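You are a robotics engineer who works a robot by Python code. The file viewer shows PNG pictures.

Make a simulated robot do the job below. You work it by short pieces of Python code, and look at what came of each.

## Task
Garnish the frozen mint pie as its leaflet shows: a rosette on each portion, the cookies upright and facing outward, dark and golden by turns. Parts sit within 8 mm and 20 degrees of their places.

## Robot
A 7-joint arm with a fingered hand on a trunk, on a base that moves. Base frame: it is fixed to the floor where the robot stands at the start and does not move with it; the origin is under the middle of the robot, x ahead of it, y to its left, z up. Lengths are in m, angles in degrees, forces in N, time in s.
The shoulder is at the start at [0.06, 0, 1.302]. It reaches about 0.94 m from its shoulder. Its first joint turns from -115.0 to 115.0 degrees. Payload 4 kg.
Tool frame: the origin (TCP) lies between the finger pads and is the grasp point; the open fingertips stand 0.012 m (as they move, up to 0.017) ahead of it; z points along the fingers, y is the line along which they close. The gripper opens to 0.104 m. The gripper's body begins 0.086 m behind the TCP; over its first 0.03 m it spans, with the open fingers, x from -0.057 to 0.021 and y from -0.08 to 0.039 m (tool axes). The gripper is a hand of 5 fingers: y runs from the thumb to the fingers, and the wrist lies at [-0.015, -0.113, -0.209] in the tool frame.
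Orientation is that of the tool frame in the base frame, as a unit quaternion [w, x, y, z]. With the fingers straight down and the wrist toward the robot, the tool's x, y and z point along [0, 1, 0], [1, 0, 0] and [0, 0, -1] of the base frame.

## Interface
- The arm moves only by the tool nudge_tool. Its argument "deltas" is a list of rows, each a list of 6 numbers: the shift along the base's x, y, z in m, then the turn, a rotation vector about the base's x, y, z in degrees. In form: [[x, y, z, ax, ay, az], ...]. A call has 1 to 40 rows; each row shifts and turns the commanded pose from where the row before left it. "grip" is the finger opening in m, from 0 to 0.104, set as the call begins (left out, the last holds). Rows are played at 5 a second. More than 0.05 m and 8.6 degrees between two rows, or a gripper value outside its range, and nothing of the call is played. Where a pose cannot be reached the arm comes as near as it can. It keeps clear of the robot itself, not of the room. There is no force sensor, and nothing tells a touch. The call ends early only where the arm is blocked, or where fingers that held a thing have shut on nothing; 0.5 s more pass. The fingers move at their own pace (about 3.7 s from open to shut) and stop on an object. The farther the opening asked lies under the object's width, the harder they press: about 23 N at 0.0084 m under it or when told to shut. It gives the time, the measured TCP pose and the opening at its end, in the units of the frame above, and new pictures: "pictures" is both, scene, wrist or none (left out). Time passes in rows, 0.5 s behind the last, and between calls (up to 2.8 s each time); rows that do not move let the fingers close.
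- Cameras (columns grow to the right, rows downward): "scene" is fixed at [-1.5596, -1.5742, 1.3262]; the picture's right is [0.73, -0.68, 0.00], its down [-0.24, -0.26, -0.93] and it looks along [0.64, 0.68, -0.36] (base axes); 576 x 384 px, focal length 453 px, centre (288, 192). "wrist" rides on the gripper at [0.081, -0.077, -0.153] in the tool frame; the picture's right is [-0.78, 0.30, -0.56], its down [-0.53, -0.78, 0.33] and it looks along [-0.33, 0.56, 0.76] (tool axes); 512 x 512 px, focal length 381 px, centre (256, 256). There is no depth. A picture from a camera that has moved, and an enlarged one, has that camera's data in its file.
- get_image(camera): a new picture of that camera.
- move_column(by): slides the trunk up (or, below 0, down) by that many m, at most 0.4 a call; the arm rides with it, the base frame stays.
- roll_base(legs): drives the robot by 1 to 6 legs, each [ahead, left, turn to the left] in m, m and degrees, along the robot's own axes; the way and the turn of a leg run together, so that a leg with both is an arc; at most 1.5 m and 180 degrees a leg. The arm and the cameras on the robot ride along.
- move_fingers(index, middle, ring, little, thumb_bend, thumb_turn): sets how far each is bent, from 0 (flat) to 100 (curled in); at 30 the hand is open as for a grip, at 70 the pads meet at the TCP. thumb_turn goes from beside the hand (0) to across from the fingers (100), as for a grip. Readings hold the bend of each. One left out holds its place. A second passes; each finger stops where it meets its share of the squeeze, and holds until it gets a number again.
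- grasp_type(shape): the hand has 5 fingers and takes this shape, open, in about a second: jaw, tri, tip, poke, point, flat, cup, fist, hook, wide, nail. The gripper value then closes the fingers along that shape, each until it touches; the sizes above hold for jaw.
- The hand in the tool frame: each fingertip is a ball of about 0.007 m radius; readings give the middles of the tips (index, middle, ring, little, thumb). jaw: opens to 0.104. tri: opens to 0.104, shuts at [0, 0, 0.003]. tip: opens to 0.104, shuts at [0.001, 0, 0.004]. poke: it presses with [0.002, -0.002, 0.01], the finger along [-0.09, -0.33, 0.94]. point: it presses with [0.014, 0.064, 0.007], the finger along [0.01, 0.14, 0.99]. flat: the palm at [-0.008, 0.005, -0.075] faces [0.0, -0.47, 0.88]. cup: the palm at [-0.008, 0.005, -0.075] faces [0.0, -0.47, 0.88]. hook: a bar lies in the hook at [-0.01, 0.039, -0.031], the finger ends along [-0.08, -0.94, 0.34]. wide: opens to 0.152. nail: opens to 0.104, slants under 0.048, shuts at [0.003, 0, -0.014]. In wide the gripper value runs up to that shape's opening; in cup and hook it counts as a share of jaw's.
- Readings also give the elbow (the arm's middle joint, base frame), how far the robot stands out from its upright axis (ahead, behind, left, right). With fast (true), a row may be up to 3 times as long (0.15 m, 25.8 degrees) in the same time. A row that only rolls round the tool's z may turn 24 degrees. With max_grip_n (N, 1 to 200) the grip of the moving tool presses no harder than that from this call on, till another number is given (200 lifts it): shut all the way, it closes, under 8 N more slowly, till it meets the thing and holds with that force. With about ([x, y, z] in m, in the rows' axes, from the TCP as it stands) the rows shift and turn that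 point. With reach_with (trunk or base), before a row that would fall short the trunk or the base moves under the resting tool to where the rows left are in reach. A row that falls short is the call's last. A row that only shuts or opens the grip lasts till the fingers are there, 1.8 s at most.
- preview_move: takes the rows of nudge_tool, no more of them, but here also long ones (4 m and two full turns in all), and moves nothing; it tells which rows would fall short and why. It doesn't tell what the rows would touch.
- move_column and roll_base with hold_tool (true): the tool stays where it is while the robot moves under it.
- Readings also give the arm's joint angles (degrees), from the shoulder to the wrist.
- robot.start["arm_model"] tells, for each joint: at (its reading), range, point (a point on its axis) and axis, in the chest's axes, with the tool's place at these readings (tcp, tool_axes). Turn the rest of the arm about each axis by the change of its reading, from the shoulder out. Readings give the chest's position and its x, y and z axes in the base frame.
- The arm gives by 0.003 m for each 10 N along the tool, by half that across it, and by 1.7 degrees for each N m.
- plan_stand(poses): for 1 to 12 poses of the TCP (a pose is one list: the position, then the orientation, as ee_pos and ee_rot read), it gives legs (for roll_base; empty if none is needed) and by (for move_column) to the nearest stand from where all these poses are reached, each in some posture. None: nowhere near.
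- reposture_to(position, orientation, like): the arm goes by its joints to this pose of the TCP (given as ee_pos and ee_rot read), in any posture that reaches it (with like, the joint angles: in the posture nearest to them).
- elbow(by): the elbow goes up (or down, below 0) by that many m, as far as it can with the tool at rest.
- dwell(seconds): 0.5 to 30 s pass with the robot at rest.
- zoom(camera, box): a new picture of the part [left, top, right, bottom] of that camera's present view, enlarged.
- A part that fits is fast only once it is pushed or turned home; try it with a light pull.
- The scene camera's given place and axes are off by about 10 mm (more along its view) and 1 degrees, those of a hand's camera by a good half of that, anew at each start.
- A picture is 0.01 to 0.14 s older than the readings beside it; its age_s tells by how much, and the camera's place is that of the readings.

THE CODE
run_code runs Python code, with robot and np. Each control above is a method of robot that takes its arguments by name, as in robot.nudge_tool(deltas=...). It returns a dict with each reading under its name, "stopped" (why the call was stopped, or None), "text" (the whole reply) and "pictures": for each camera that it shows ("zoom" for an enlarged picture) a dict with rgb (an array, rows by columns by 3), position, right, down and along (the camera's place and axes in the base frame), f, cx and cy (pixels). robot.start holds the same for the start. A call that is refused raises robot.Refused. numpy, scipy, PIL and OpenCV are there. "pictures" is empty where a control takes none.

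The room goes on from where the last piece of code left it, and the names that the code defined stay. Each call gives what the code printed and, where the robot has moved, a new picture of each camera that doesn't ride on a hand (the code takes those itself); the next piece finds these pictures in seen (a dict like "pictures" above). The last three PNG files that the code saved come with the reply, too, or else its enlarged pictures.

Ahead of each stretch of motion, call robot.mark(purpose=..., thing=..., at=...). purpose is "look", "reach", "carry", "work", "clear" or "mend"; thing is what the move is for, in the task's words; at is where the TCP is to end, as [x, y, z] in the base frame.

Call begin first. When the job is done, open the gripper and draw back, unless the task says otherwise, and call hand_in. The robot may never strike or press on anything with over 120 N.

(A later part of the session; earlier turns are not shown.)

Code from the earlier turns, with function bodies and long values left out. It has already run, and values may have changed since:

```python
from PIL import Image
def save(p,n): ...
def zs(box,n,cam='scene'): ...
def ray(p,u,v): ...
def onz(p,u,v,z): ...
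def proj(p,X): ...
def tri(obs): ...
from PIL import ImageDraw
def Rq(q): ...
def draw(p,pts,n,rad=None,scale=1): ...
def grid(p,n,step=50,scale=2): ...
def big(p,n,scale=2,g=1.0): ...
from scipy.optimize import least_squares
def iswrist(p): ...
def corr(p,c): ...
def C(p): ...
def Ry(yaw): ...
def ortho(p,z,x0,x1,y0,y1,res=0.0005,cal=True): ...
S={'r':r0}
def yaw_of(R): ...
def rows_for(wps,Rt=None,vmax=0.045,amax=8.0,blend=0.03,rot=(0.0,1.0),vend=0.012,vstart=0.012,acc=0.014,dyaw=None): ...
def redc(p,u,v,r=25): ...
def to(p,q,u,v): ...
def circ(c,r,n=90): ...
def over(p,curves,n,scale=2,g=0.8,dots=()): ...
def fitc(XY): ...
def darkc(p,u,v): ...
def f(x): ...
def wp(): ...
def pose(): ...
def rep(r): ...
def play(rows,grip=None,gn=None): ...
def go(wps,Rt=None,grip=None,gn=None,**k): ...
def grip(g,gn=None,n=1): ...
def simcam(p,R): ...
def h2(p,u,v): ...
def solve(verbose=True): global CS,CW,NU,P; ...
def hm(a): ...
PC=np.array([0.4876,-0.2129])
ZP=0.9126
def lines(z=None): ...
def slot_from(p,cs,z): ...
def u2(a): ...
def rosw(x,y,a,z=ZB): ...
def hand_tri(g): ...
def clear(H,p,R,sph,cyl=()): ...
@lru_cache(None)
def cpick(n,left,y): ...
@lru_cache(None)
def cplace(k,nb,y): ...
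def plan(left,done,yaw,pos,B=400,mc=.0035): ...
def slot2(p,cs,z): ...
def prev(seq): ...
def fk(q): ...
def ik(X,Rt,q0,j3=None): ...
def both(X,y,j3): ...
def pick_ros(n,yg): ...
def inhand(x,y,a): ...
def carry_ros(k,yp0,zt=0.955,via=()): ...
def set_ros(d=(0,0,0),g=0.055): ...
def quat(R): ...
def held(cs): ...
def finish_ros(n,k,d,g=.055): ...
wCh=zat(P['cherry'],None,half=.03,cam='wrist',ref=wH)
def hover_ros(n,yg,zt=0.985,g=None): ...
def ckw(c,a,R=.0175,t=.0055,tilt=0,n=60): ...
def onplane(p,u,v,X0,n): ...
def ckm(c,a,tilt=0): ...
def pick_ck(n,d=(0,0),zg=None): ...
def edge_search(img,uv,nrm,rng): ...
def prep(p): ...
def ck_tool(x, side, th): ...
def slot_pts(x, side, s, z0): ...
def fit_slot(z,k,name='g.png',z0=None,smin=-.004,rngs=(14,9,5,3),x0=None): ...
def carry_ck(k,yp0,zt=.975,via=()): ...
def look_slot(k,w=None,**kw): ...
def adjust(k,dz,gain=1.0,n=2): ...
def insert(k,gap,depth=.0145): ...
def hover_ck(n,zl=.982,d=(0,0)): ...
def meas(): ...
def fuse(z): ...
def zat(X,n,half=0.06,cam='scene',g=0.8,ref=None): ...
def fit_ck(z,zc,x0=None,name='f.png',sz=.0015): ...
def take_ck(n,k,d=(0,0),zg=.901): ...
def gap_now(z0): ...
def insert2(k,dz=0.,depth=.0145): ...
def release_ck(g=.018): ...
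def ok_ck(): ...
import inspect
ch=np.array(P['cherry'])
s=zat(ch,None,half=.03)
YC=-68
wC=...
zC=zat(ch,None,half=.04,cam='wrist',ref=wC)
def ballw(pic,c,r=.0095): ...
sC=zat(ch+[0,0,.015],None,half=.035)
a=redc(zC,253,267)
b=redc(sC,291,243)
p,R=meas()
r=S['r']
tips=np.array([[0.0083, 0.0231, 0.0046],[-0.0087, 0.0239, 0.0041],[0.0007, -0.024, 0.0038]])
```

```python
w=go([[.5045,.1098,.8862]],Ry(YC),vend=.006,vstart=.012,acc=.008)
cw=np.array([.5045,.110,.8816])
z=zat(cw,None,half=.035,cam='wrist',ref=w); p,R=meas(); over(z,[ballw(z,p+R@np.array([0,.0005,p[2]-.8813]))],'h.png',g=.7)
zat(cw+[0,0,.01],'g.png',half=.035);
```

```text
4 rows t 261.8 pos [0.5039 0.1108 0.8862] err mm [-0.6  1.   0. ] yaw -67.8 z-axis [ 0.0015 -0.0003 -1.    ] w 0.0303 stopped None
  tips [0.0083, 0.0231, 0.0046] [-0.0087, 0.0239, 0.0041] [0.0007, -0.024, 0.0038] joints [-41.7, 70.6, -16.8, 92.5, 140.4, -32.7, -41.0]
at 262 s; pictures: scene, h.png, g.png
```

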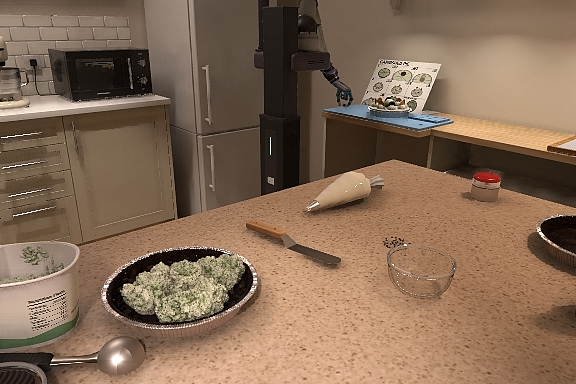

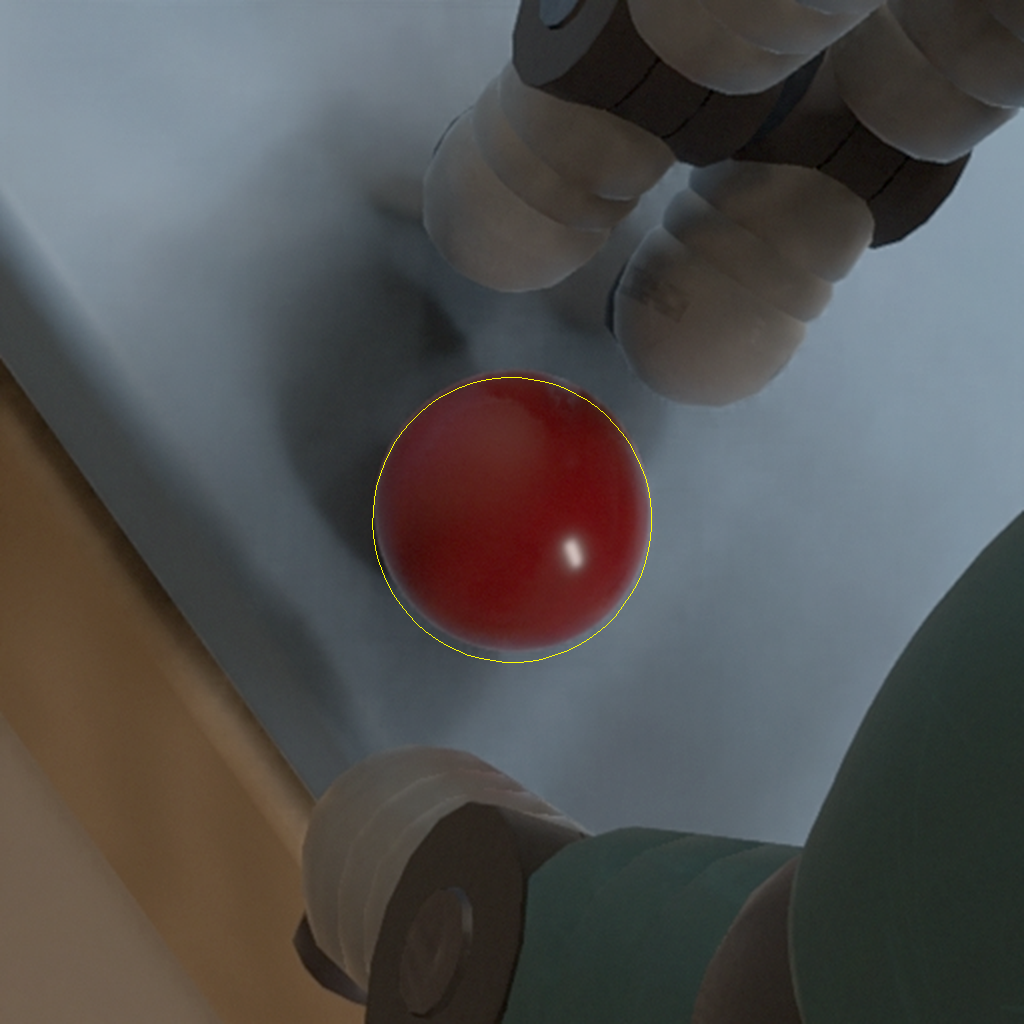

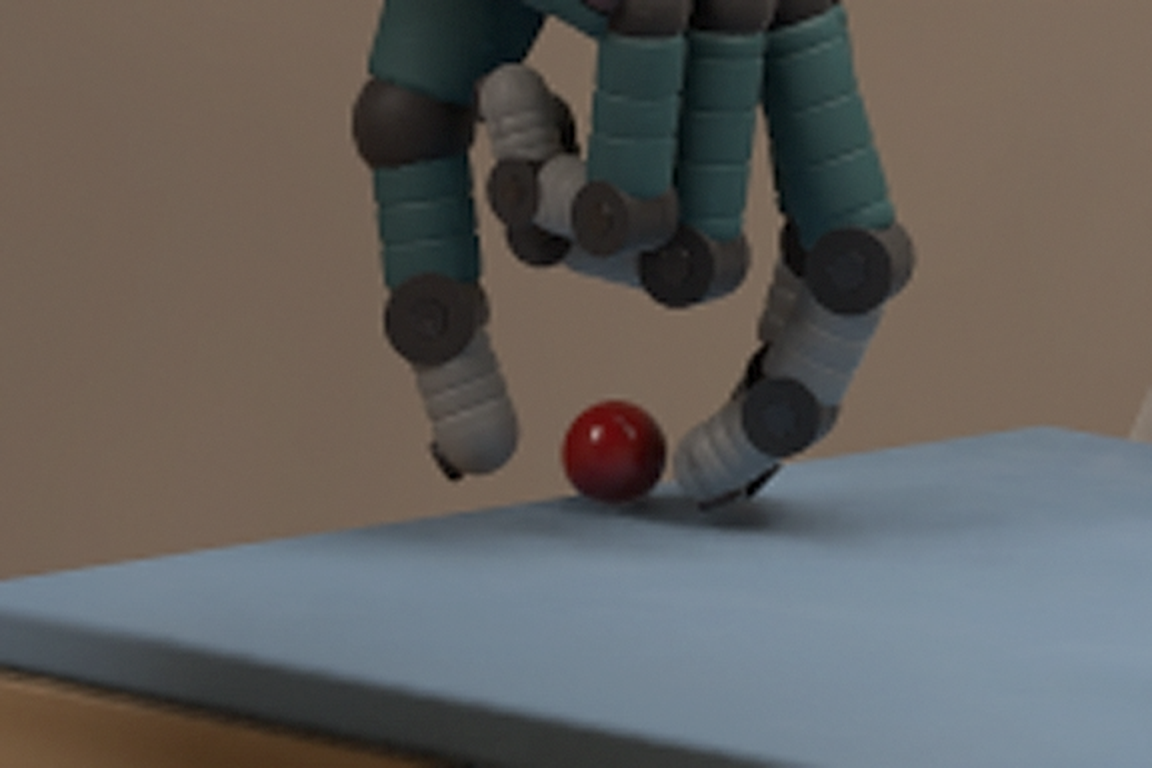

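```python
w=play([[0,0,-.001,0,0,0],[0,0,0,0,0,0],[0,0,0,0,0,0]],0.0,5)
z=zat(cw,None,half=.035,cam='wrist',ref=w); p,R=meas(); over(z,[ballw(z,p+R@np.array([0,.0005,p[2]-.8813]))],'h.png',g=.7)
zat(cw+[0,0,.01],'g.png',half=.035);
```

```text
3 rows t 263.0 pos [0.504  0.1105 0.8857] err mm [-0.5  0.7  0.5] yaw -67.8 z-axis [ 0.0016 -0.0002 -1.    ] w 0.0106 stopped None
  tips [0.0091, 0.0118, 0.0045] [-0.0088, 0.0123, 0.0037] [-0.0004, -0.0166, 0.0035] joints [-41.6, 70.6, -16.8, 92.5, 140.4, -32.7, -41.0]
at 263 s; pictures: scene, h.png, g.png
```

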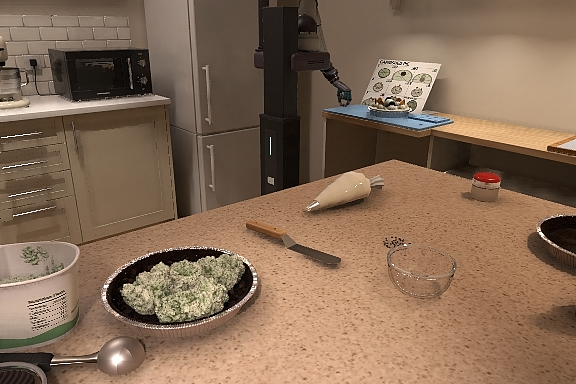

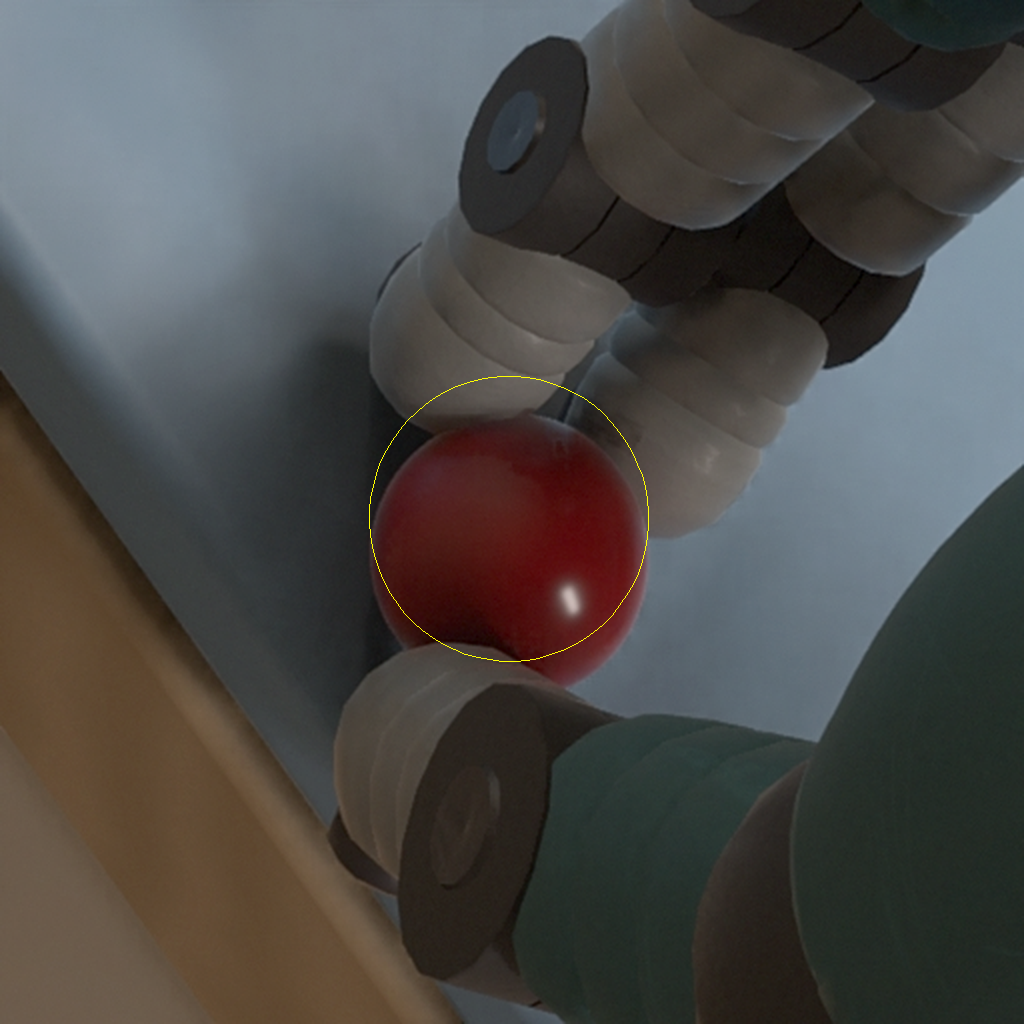

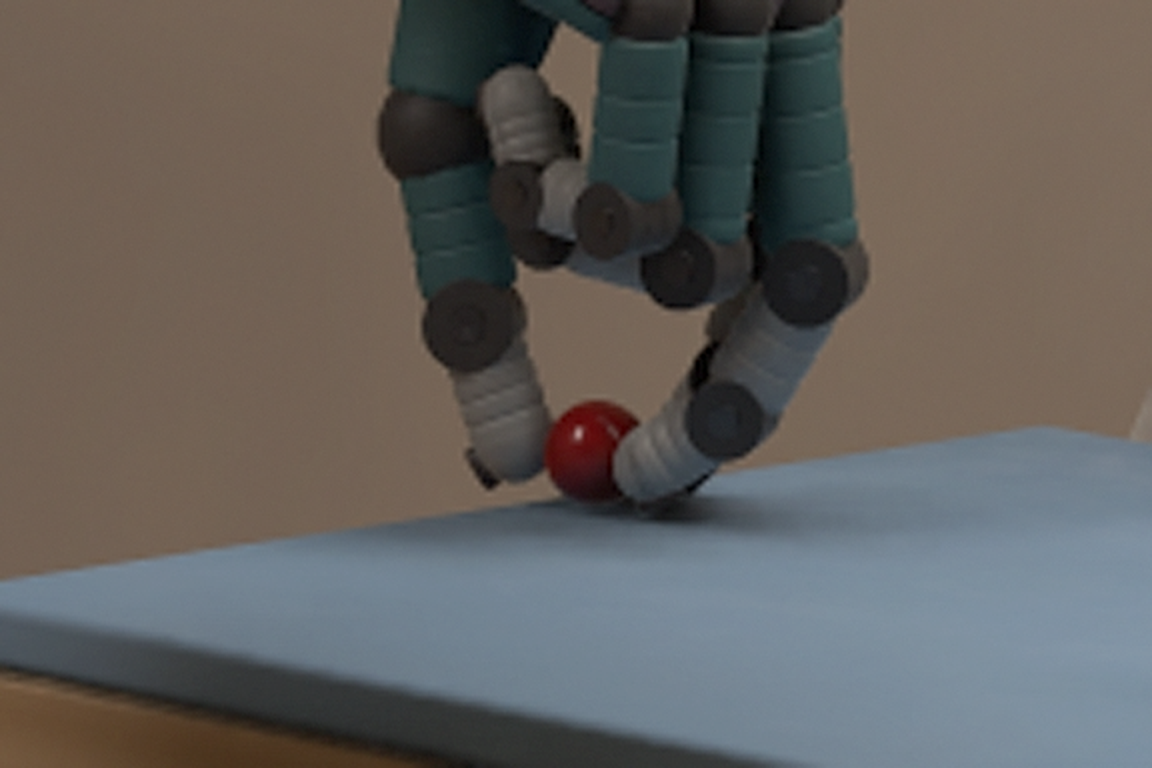

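```python
zG=z
cg=onz(C(zG),254.5,277,.8813); p,R=meas(); CT=R.T@(cg-p); print('cherry in tool',CT)
DM=np.array([PC[0]+.0015,PC[1]+.002,.9525])
sD=zat(DM,None,half=.025)
ims=[]
for nm in ['wP7','wP7s','wP4','wP4z','wP4b','sD']:
    pic=globals()[nm]; q=C(pic); uv=proj(q,circ(DM,.0085)); c=uv.mean(0); h=(uv.max(0)-uv.min(0)).max()*1.2
    print(nm,c,h,pic['rgb'].shape)
    im=Image.fromarray(pic['rgb']).transform((400,400),Image.EXTENT,(c[0]-h,c[1]-h,c[0]+h,c[1]+h),Image.BICUBIC)
    d=ImageDraw.Draw(im); d.line([tuple(x) for x in (uv-c+h)*200/h],fill=(255,0,0)); d.text((3,3),nm,fill=(255,0,0)); ims.append(np.array(im))
Image.fromarray(np.vstack([np.hstack(ims[:3]),np.hstack(ims[3:])])).save('d.png')
```

```text
cherry in tool [-0.0009 -0.0018  0.0044]
wP7 [152.9883 446.051 ] 70.72047671077458 (512, 512, 3)
wP7s [361.5247 301.0329] 226.33149155562086 (512, 512, 3)
wP4 [201.5316 182.1802] 41.56462037843862 (512, 512, 3)
wP4z [403.049 284.341] 83.14014152277764 (512, 512, 3)
wP4b [486.4543 359.8315] 50.171575567533885 (512, 512, 3)
sD [298.8939 197.8418] 63.82297424848802 (384, 576, 3)
at 263 s; pictures: d.png
```

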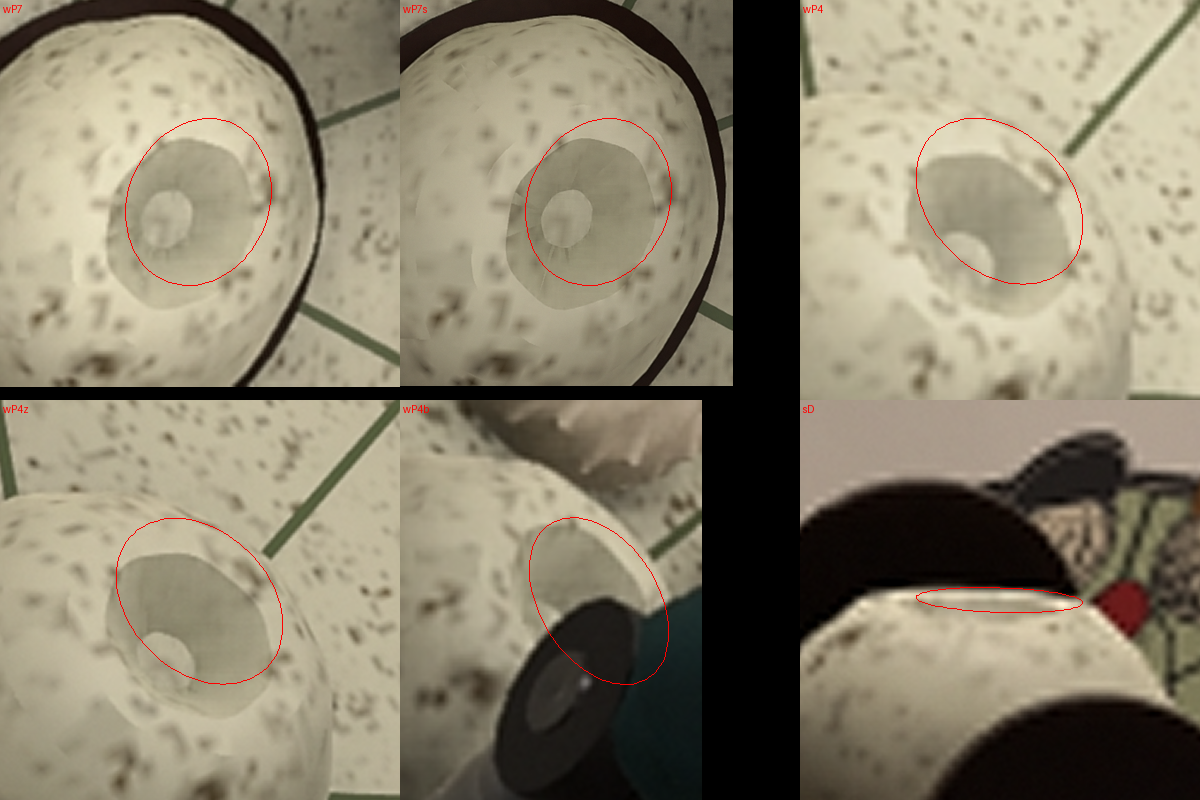

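```python
def back(nm,x,y):
    pic=globals()[nm]; q=C(pic); uv=proj(q,circ(DM,.0085)); c=uv.mean(0); h=(uv.max(0)-uv.min(0)).max()*1.2
    u=np.array([x,y])*h/200+c-h; return (q,u[0],u[1])
o=[back('wP7s',181,223),back('wP4z',187,234),back('sD',180,199)]
print(tri(o), tri(o[:2]))
for x in o[:2]: print(onz(*x,.952))
o2=[back('wP7s',167,219),back('wP4z',168,260)]
print(tri(o2))
```

```text
(array([ 0.4872, -0.2088,  0.9521]), [np.float64(0.0004045688329416651), np.float64(0.0009432388263158879), np.float64(0.0009616875488829239)]) (array([ 0.487 , -0.2093,  0.9504]), [np.float64(0.00041953670074404295), np.float64(0.0004195367007440555)])
[ 0.4868 -0.209   0.952 ]
[ 0.4869 -0.2077  0.952 ]
(array([ 0.4869, -0.2095,  0.9453]), [np.float64(0.00016477976294870228), np.float64(0.00016477976294863208)])
at 263 s; pictures: none, as the robot has not moved
```

```python
DM=np.array([.4871,-.2092,.9515]); Rt=Ry(YC)
tg=np.array([DM[0],DM[1],.9565])-Rt@CT; print(tg)
robot.mark(purpose='carry',thing='cherry',at=tg.tolist())
w=play([[0,0,.005,0,0,0],[0,0,.008,0,0,0],[0,0,.008,0,0,0]])
p,R=meas(); uv=proj(C(w),np.array([p+R@CT]))[0]; a=redc(w,*uv); print(uv,a[1:],S['r']['width'])
z=zat(p+R@CT,None,half=.035,cam='wrist',ref=w); over(z,[ballw(z,p+R@CT)],'h.png',g=.7)
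assert np.hypot(a[1]-uv[0],a[2]-uv[1])<5 and S['r']['width']>.007
p=pose()[0]
wD=go([[p[0],p[1]-.01,.975],[tg[0],tg[1]+.12,.99],[tg[0],tg[1],.99],[tg[0],tg[1],tg[2]+.012]],Rt,vend=.006,vmax=.04,acc=.011,blend=.03)
p,R=meas()
zD=zat(DM+[0,0,.008],None,half=.035,cam='wrist',ref=wD); over(zD,[ballw(zD,p+R@CT),circ(DM,.0085)],'g.png',g=.7)
sD=zat(DM+[0,0,.008],None,half=.035); over(sD,[ballw(sD,p+R@CT),circ(DM,.0085)],'s.png')
```

```text
[ 0.4886 -0.2106  0.9609]
3 rows t 264.2 pos [0.5043 0.1102 0.9058] err mm [-0.2  0.4 -0.4] yaw -67.8 z-axis [ 0.001 -0.    -1.   ] w 0.0115 stopped None
  tips [0.0088, 0.0107, 0.0052] [-0.0093, 0.0114, 0.0035] [-0.0004, -0.0166, 0.0035] joints [-41.2, 67.4, -16.3, 94.3, 139.9, -33.9, -41.9]
[259.7622 337.9857] (262.3749317312944, 337.4637720735481) 0.0115
14 rows t 267.6 pos [ 0.4893 -0.2107  0.9736] err mm [ 0.7 -0.2  0.7] yaw -67.8 z-axis [-0.0004  0.0008 -1.    ] w 0.0107 stopped None
  tips [0.0088, 0.0107, 0.0052] [-0.0085, 0.0127, 0.0042] [0.0014, -0.0161, 0.003] joints [-17.4, 63.8, -41.3, 109.2, 120.6, 2.6, -51.2]
at 268 s; pictures: scene, h.png, g.png, s.png
```

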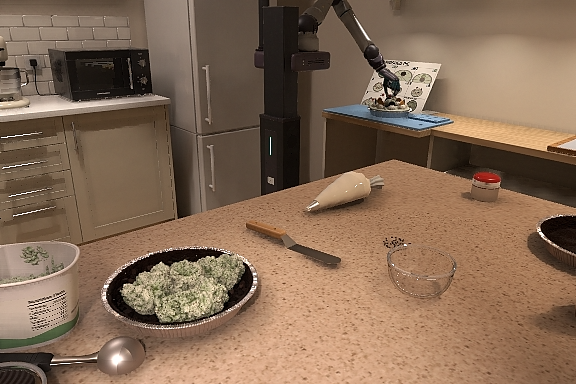

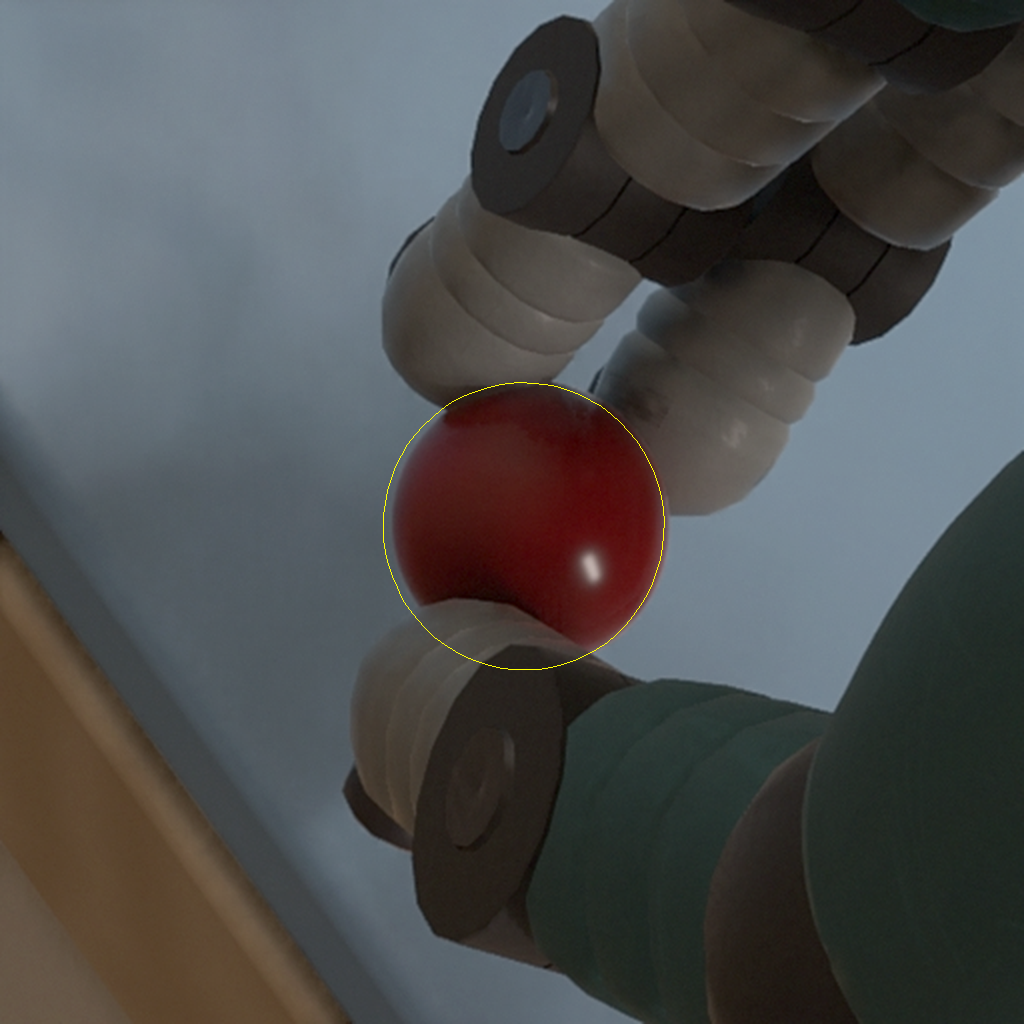

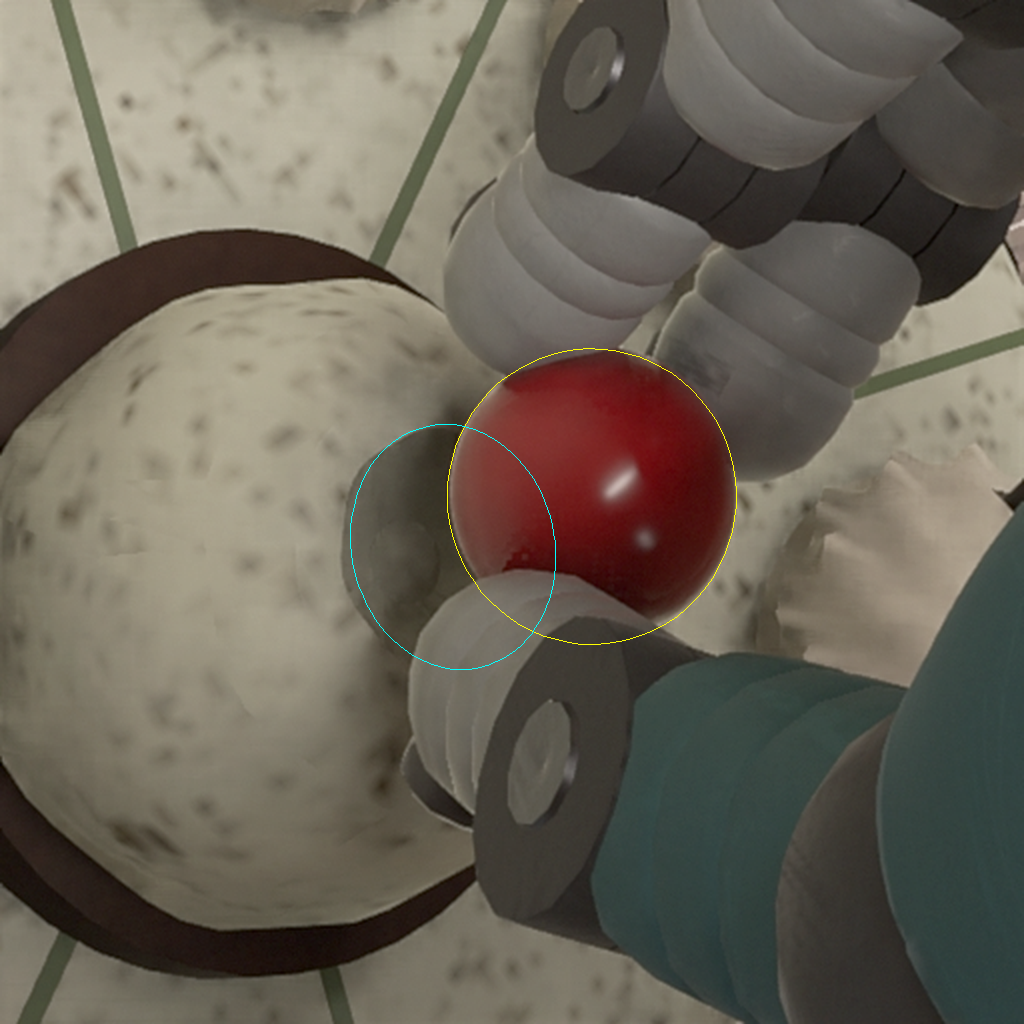

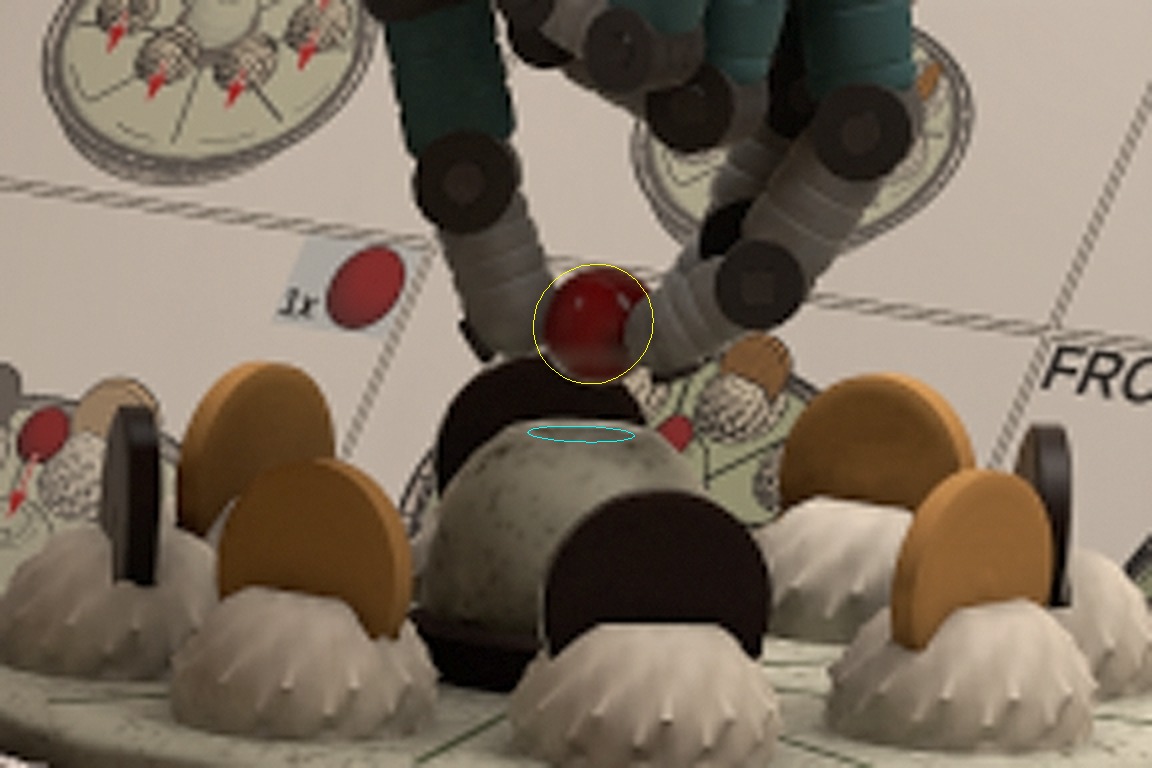

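```python
w=play([[-.0007,.0006,-.005,0,0,0],[0,0,-.004,0,0,0],[0,0,-.0022,0,0,0]])
p,R=meas()
zD=zat(DM+[0,0,.005],None,half=.035,cam='wrist',ref=w); over(zD,[ballw(zD,DM+[0,0,.005])],'g.png',g=.7)
sD=zat(DM+[0,0,.008],None,half=.035); over(sD,[ballw(sD,DM+[0,0,.0055])],'s.png')
```

```text
3 rows t 268.4 pos [ 0.4886 -0.2103  0.9634] err mm [ 0.7 -0.3  1.7] yaw -67.8 z-axis [ 0.0017 -0.0001 -1.    ] w 0.0106 stopped None
  tips [0.0088, 0.0107, 0.0052] [-0.0085, 0.0127, 0.0042] [0.0014, -0.0161, 0.003] joints [-18.7, 66.5, -42.5, 108.8, 121.8, 4.2, -50.1]
at 268 s; pictures: scene, g.png, s.png
```

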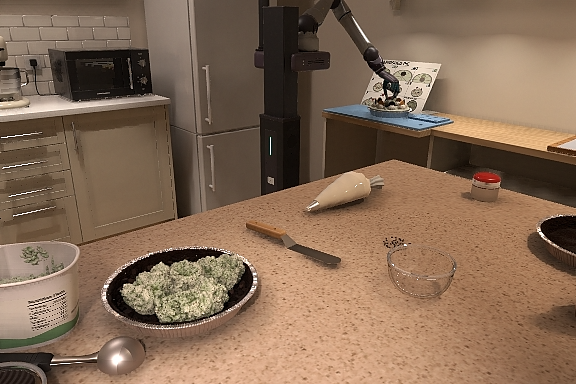

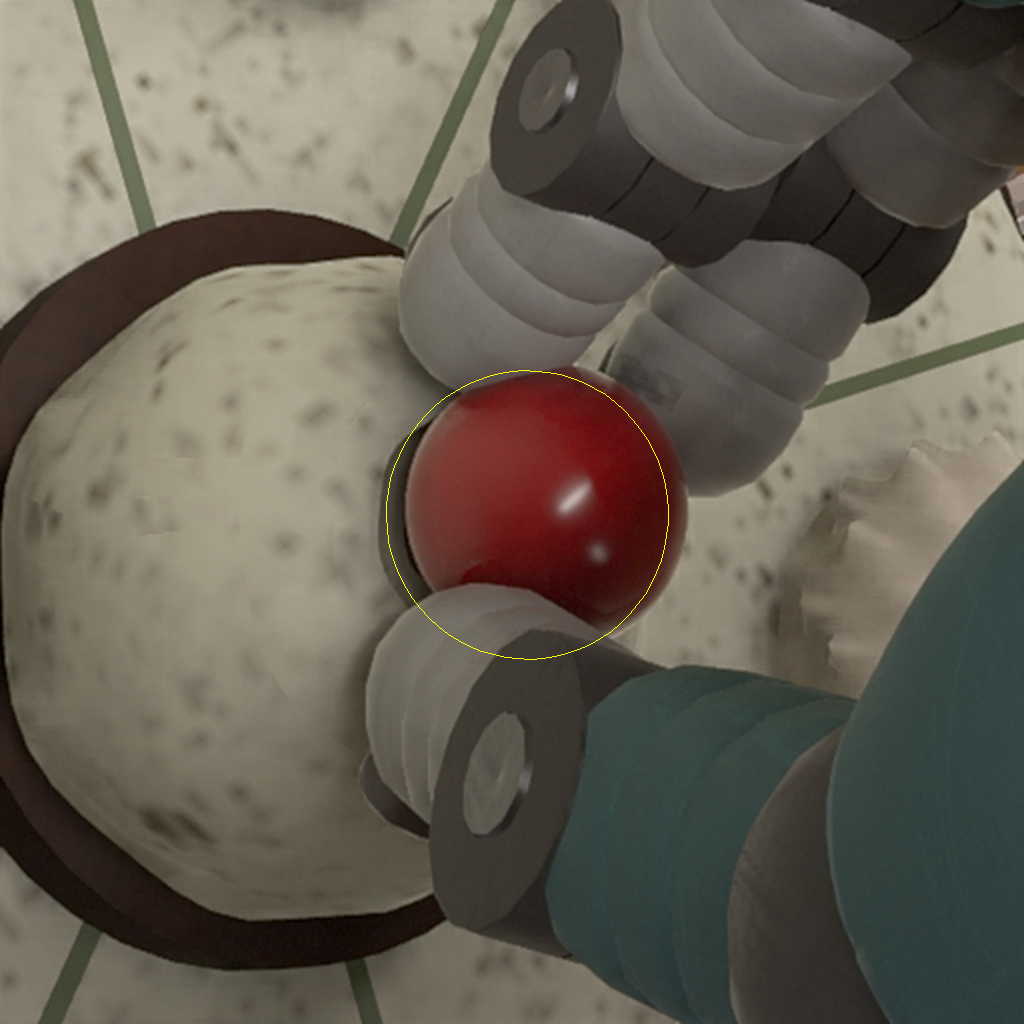

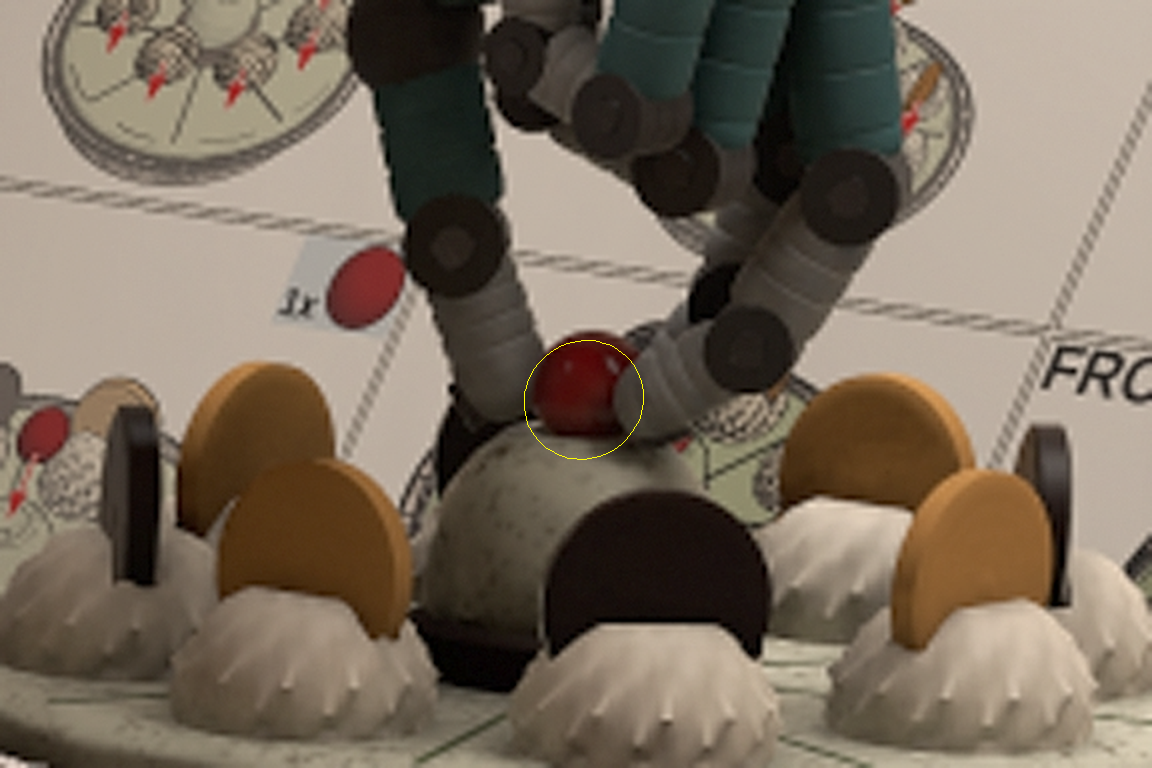

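```python
play([[-.0002,.0002,-.001,0,0,0]])
robot.mark(purpose='clear',thing='cherry',at=[0.40,-0.21,1.09])
w=grip(.024)
zD=zat(DM+[0,0,.005],None,half=.035,cam='wrist',ref=w); over(zD,[ballw(zD,DM+[0,0,.005])],'g.png',g=.7)
sD=zat(DM+[0,0,.008],None,half=.035); over(sD,[ballw(sD,DM+[0,0,.0055])],'s.png')
p=pose()[0]; prev([([p[0],p[1],1.02],YC),([.42,-.19,1.09],YC)])
```

```text
1 rows t 268.9 pos [ 0.4884 -0.2102  0.9631] err mm [ 0.7 -0.5  2.4] yaw -67.8 z-axis [ 0.001  -0.0012 -1.    ] w 0.0107 stopped None
  tips [0.0088, 0.0107, 0.0052] [-0.0085, 0.0127, 0.0042] [0.0014, -0.0161, 0.003] joints [-18.9, 66.7, -42.7, 108.7, 122.0, 4.3, -50.0]
1 rows t 270.4 pos [ 0.4893 -0.2093  0.9613] err mm [1.6 0.5 0.6] yaw -67.8 z-axis [-0.0002  0.0003 -1.    ] w 0.0225 stopped None
  tips [0.0082, 0.0188, 0.0044] [-0.0092, 0.0202, 0.0036] [-0.0003, -0.0204, 0.003] joints [-19.0, 67.0, -42.7, 108.7, 122.1, 4.6, -49.9]
every row is in reach
fingertips at the last pose, as now bent (base frame): [[0.436, -0.204, 1.087], [0.42, -0.211, 1.087], [0.395, -0.192, 1.147], [0.384, -0.197, 1.155], [0.413, -0.171, 1.088]]
at 270 s; pictures: scene, g.png, s.png
```

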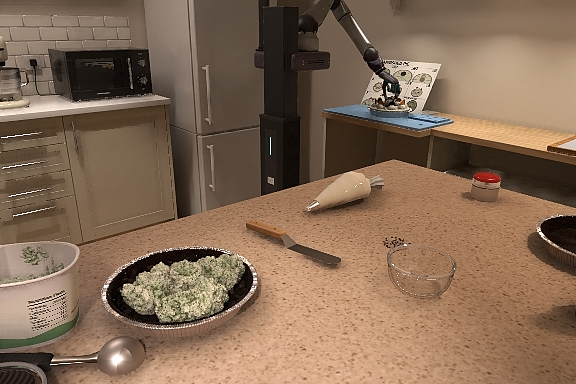

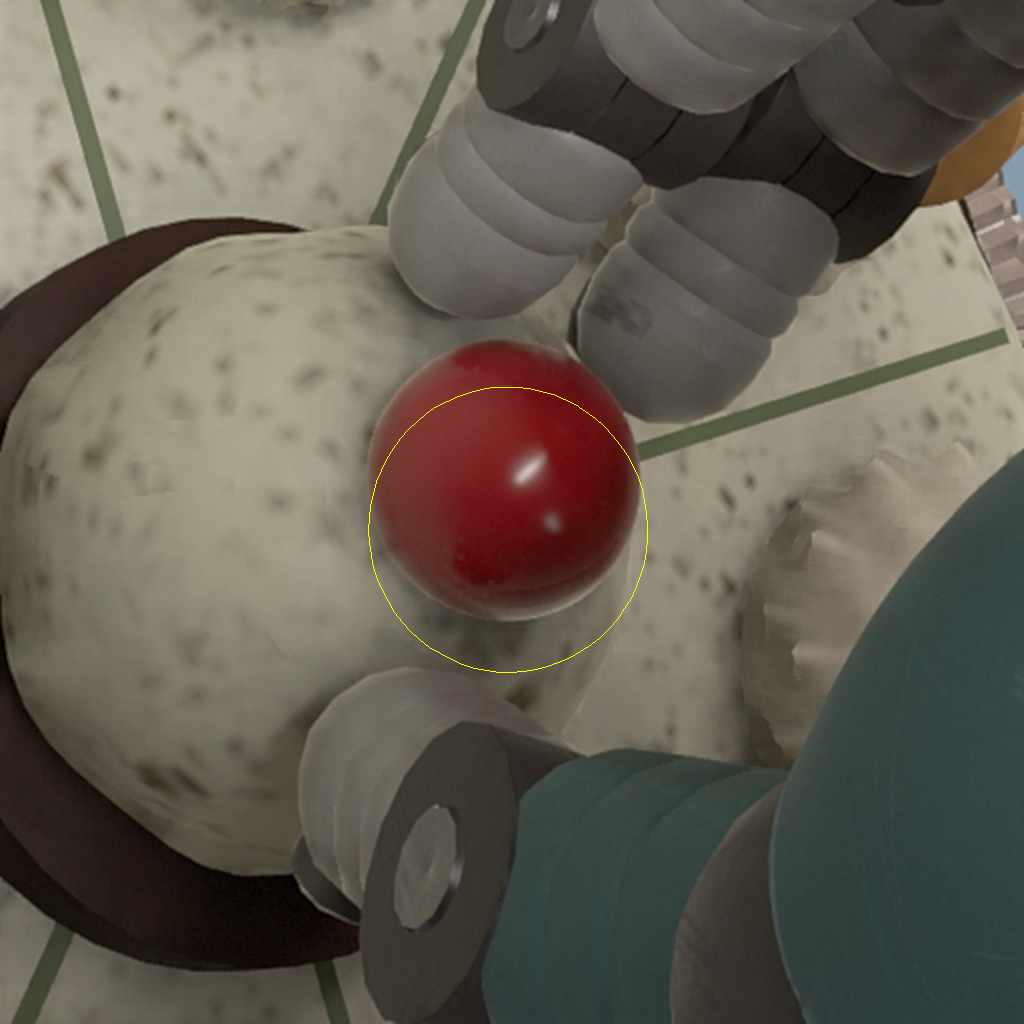

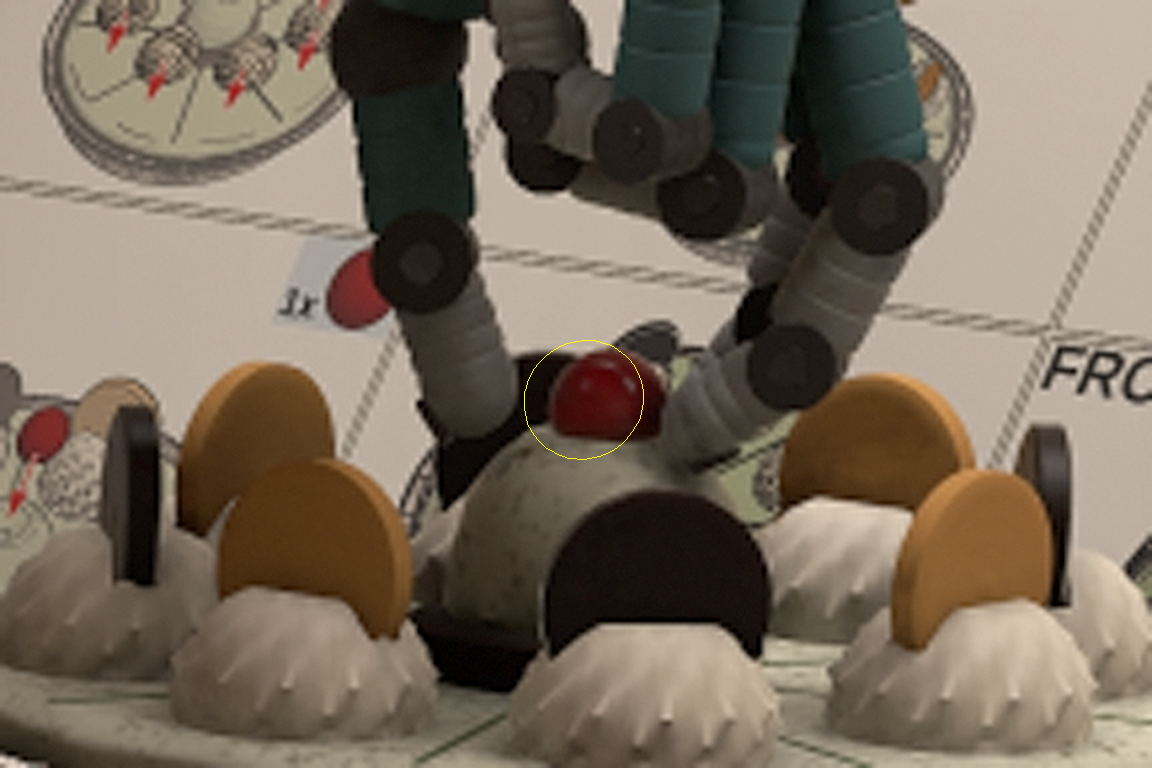

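```python
p=pose()[0]
wE=go([[p[0],p[1],1.015]],Ry(YC),vstart=.006,vend=.02,acc=.01)
zE=zat([*PC,.935],'g.png',half=.045,cam='wrist',ref=wE,g=.6)
sE=zat([*PC,.935],'s.png',half=.035,g=.7)
```

```text
4 rows t 272.2 pos [ 0.4892 -0.2105  1.0162] err mm [ 1.5 -0.7  1.2] yaw -67.8 z-axis [ 0.0009  0.0005 -1.    ] w 0.0226 stopped None
  tips [0.0082, 0.0188, 0.0044] [-0.0087, 0.0186, 0.0038] [-0.0003, -0.0204, 0.003] joints [-12.8, 52.7, -35.8, 111.5, 119.3, -4.9, -58.2]
at 272 s; pictures: scene, g.png, s.png
```

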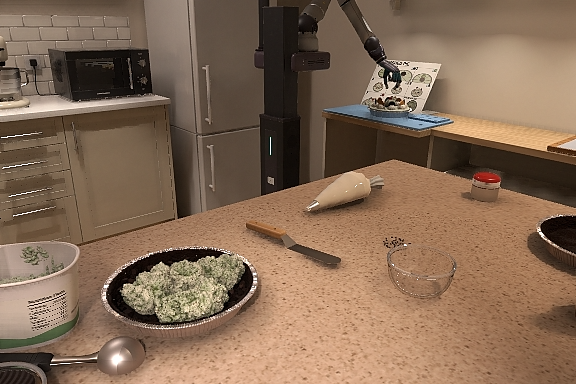

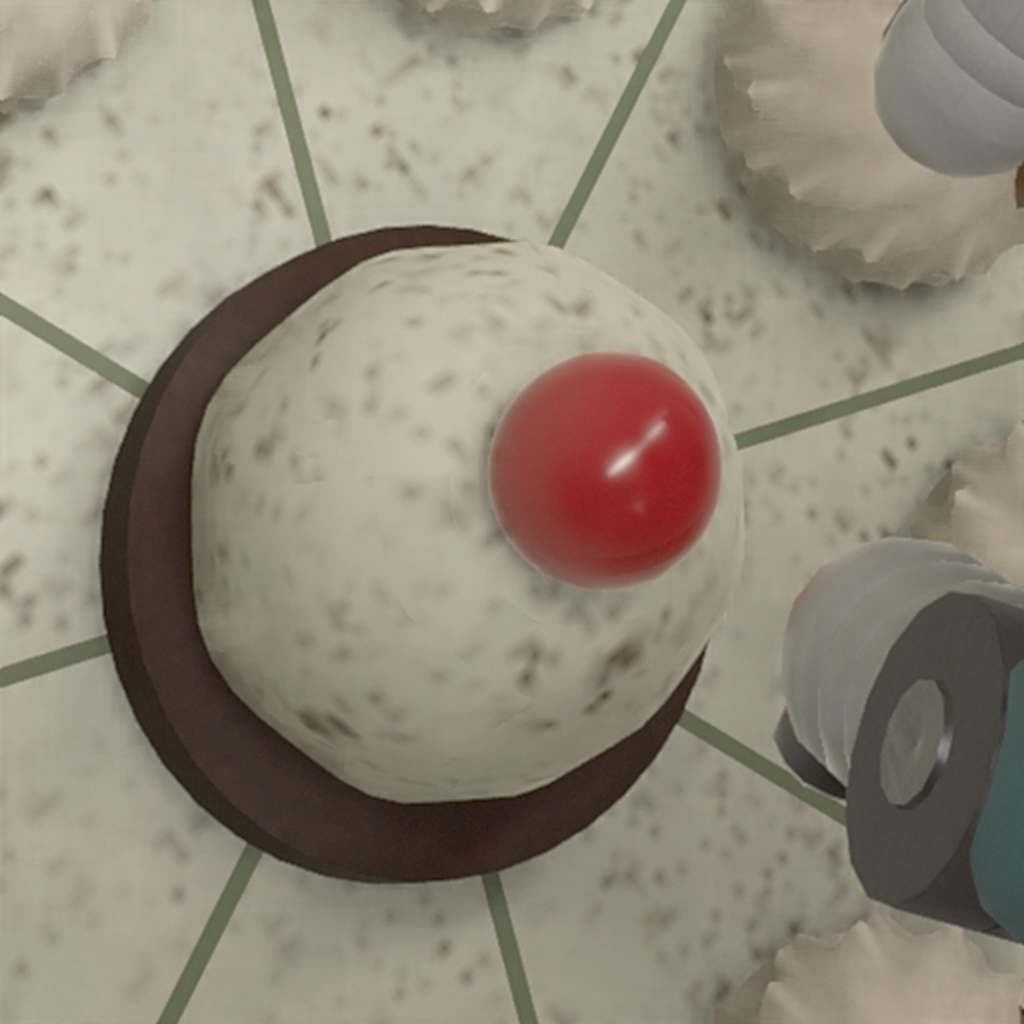

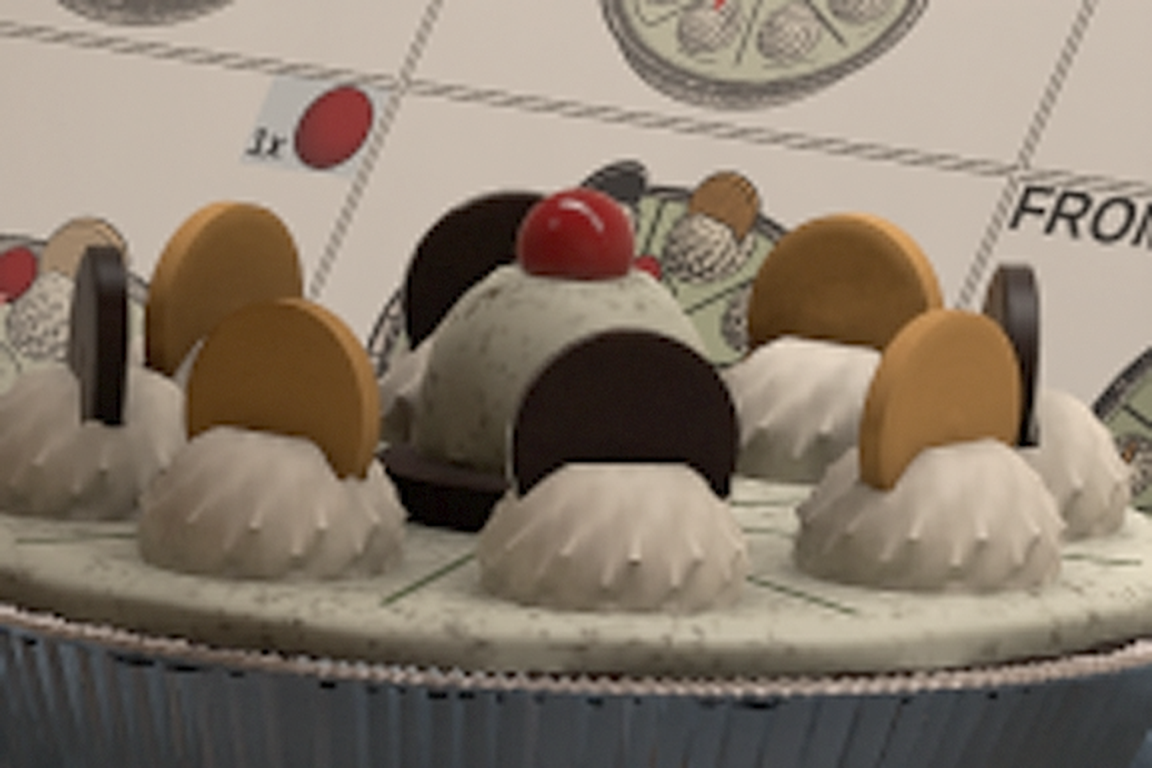

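```python
pc=onz(C(zE),202.4,273.7,ZP); print('pie centre',pc)
X,res=tri([(C(zE),302.5,235),(C(sE),288.5,122.5)]); print('cherry',X,res,'from centre mm',1000*(X[:2]-pc[:2]), 1000*(onz(C(zE),302.5,235,.9555)[:2]-pc[:2]))
def fitc(px,z):
    Q=np.array([onz(C(zE),u/2,v/2,z) for u,v in px])[:,:2]
    s=least_squares(lambda x:np.linalg.norm(Q-x[:2],axis=1)-x[2],[*pc[:2],.027]); return s.x,np.round(1000*s.fun,1)
x,f=fitc([(147,385),(117,455),(101,540),(106,630),(135,720),(190,800),(255,848)],ZP); print('disc foot',1000*(x[:2]-pc[:2]),x[2],f)
x,f=fitc([(505,239),(420,225),(330,241),(160,415),(127,540),(150,690),(235,815),(480,875),(600,818),(680,722),(706,650)],ZP+.0085); print('disc top',1000*(x[:2]-pc[:2]),x[2],f)
```

```text
pie centre [ 0.4878 -0.2126  0.9126]
cherry [ 0.4896 -0.2121  0.9562] [np.float64(0.0002478128506144661), np.float64(0.00024781285061465524)] from centre mm [1.8564 0.4222] [1.5611 0.3033]
disc foot [-0.5974 -0.2601] 0.029268305990678926 [ 0.1 -0.1 -0.1 -0.   0.1  0.1 -0.1]
disc top [-0.2387  0.5721] 0.028909113126665904 [ 0.   0.1  0.1 -0.5 -0.1  0.2  0.4 -0.2 -0.1  0.1 -0.1]
at 272 s; pictures: none, as the robot has not moved
```

```python
robot.mark(purpose='clear',thing='frozen mint pie',at=[0.41,-0.15,1.09])
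wF=go([[.41,-.15,1.09]],Ry(YC),grip=.06,vstart=.015,vend=.01,acc=.012)
Image.fromarray(wF['rgb']).resize((1024,1024),Image.BICUBIC).save('h.png')
zF=zat([*PC,.925],'g.png',half=.115,cam='wrist',ref=wF,g=.7)
sF=zat([*PC,.96],'s.png',half=.2)
```

```text
7 rows t 274.1 pos [ 0.4104 -0.1488  1.0903] err mm [0.4 1.2 0.3] yaw -67.8 z-axis [ 0.0015  0.0002 -1.    ] w 0.0605 stopped None
  tips [0.0097, 0.0371, 0.0038] [-0.0093, 0.036, 0.0038] [-0.0001, -0.0387, 0.0028] joints [-27.6, 32.8, -42.0, 129.8, 117.7, -12.2, -58.1]
at 274 s; pictures: scene, h.png, g.png, s.png
```

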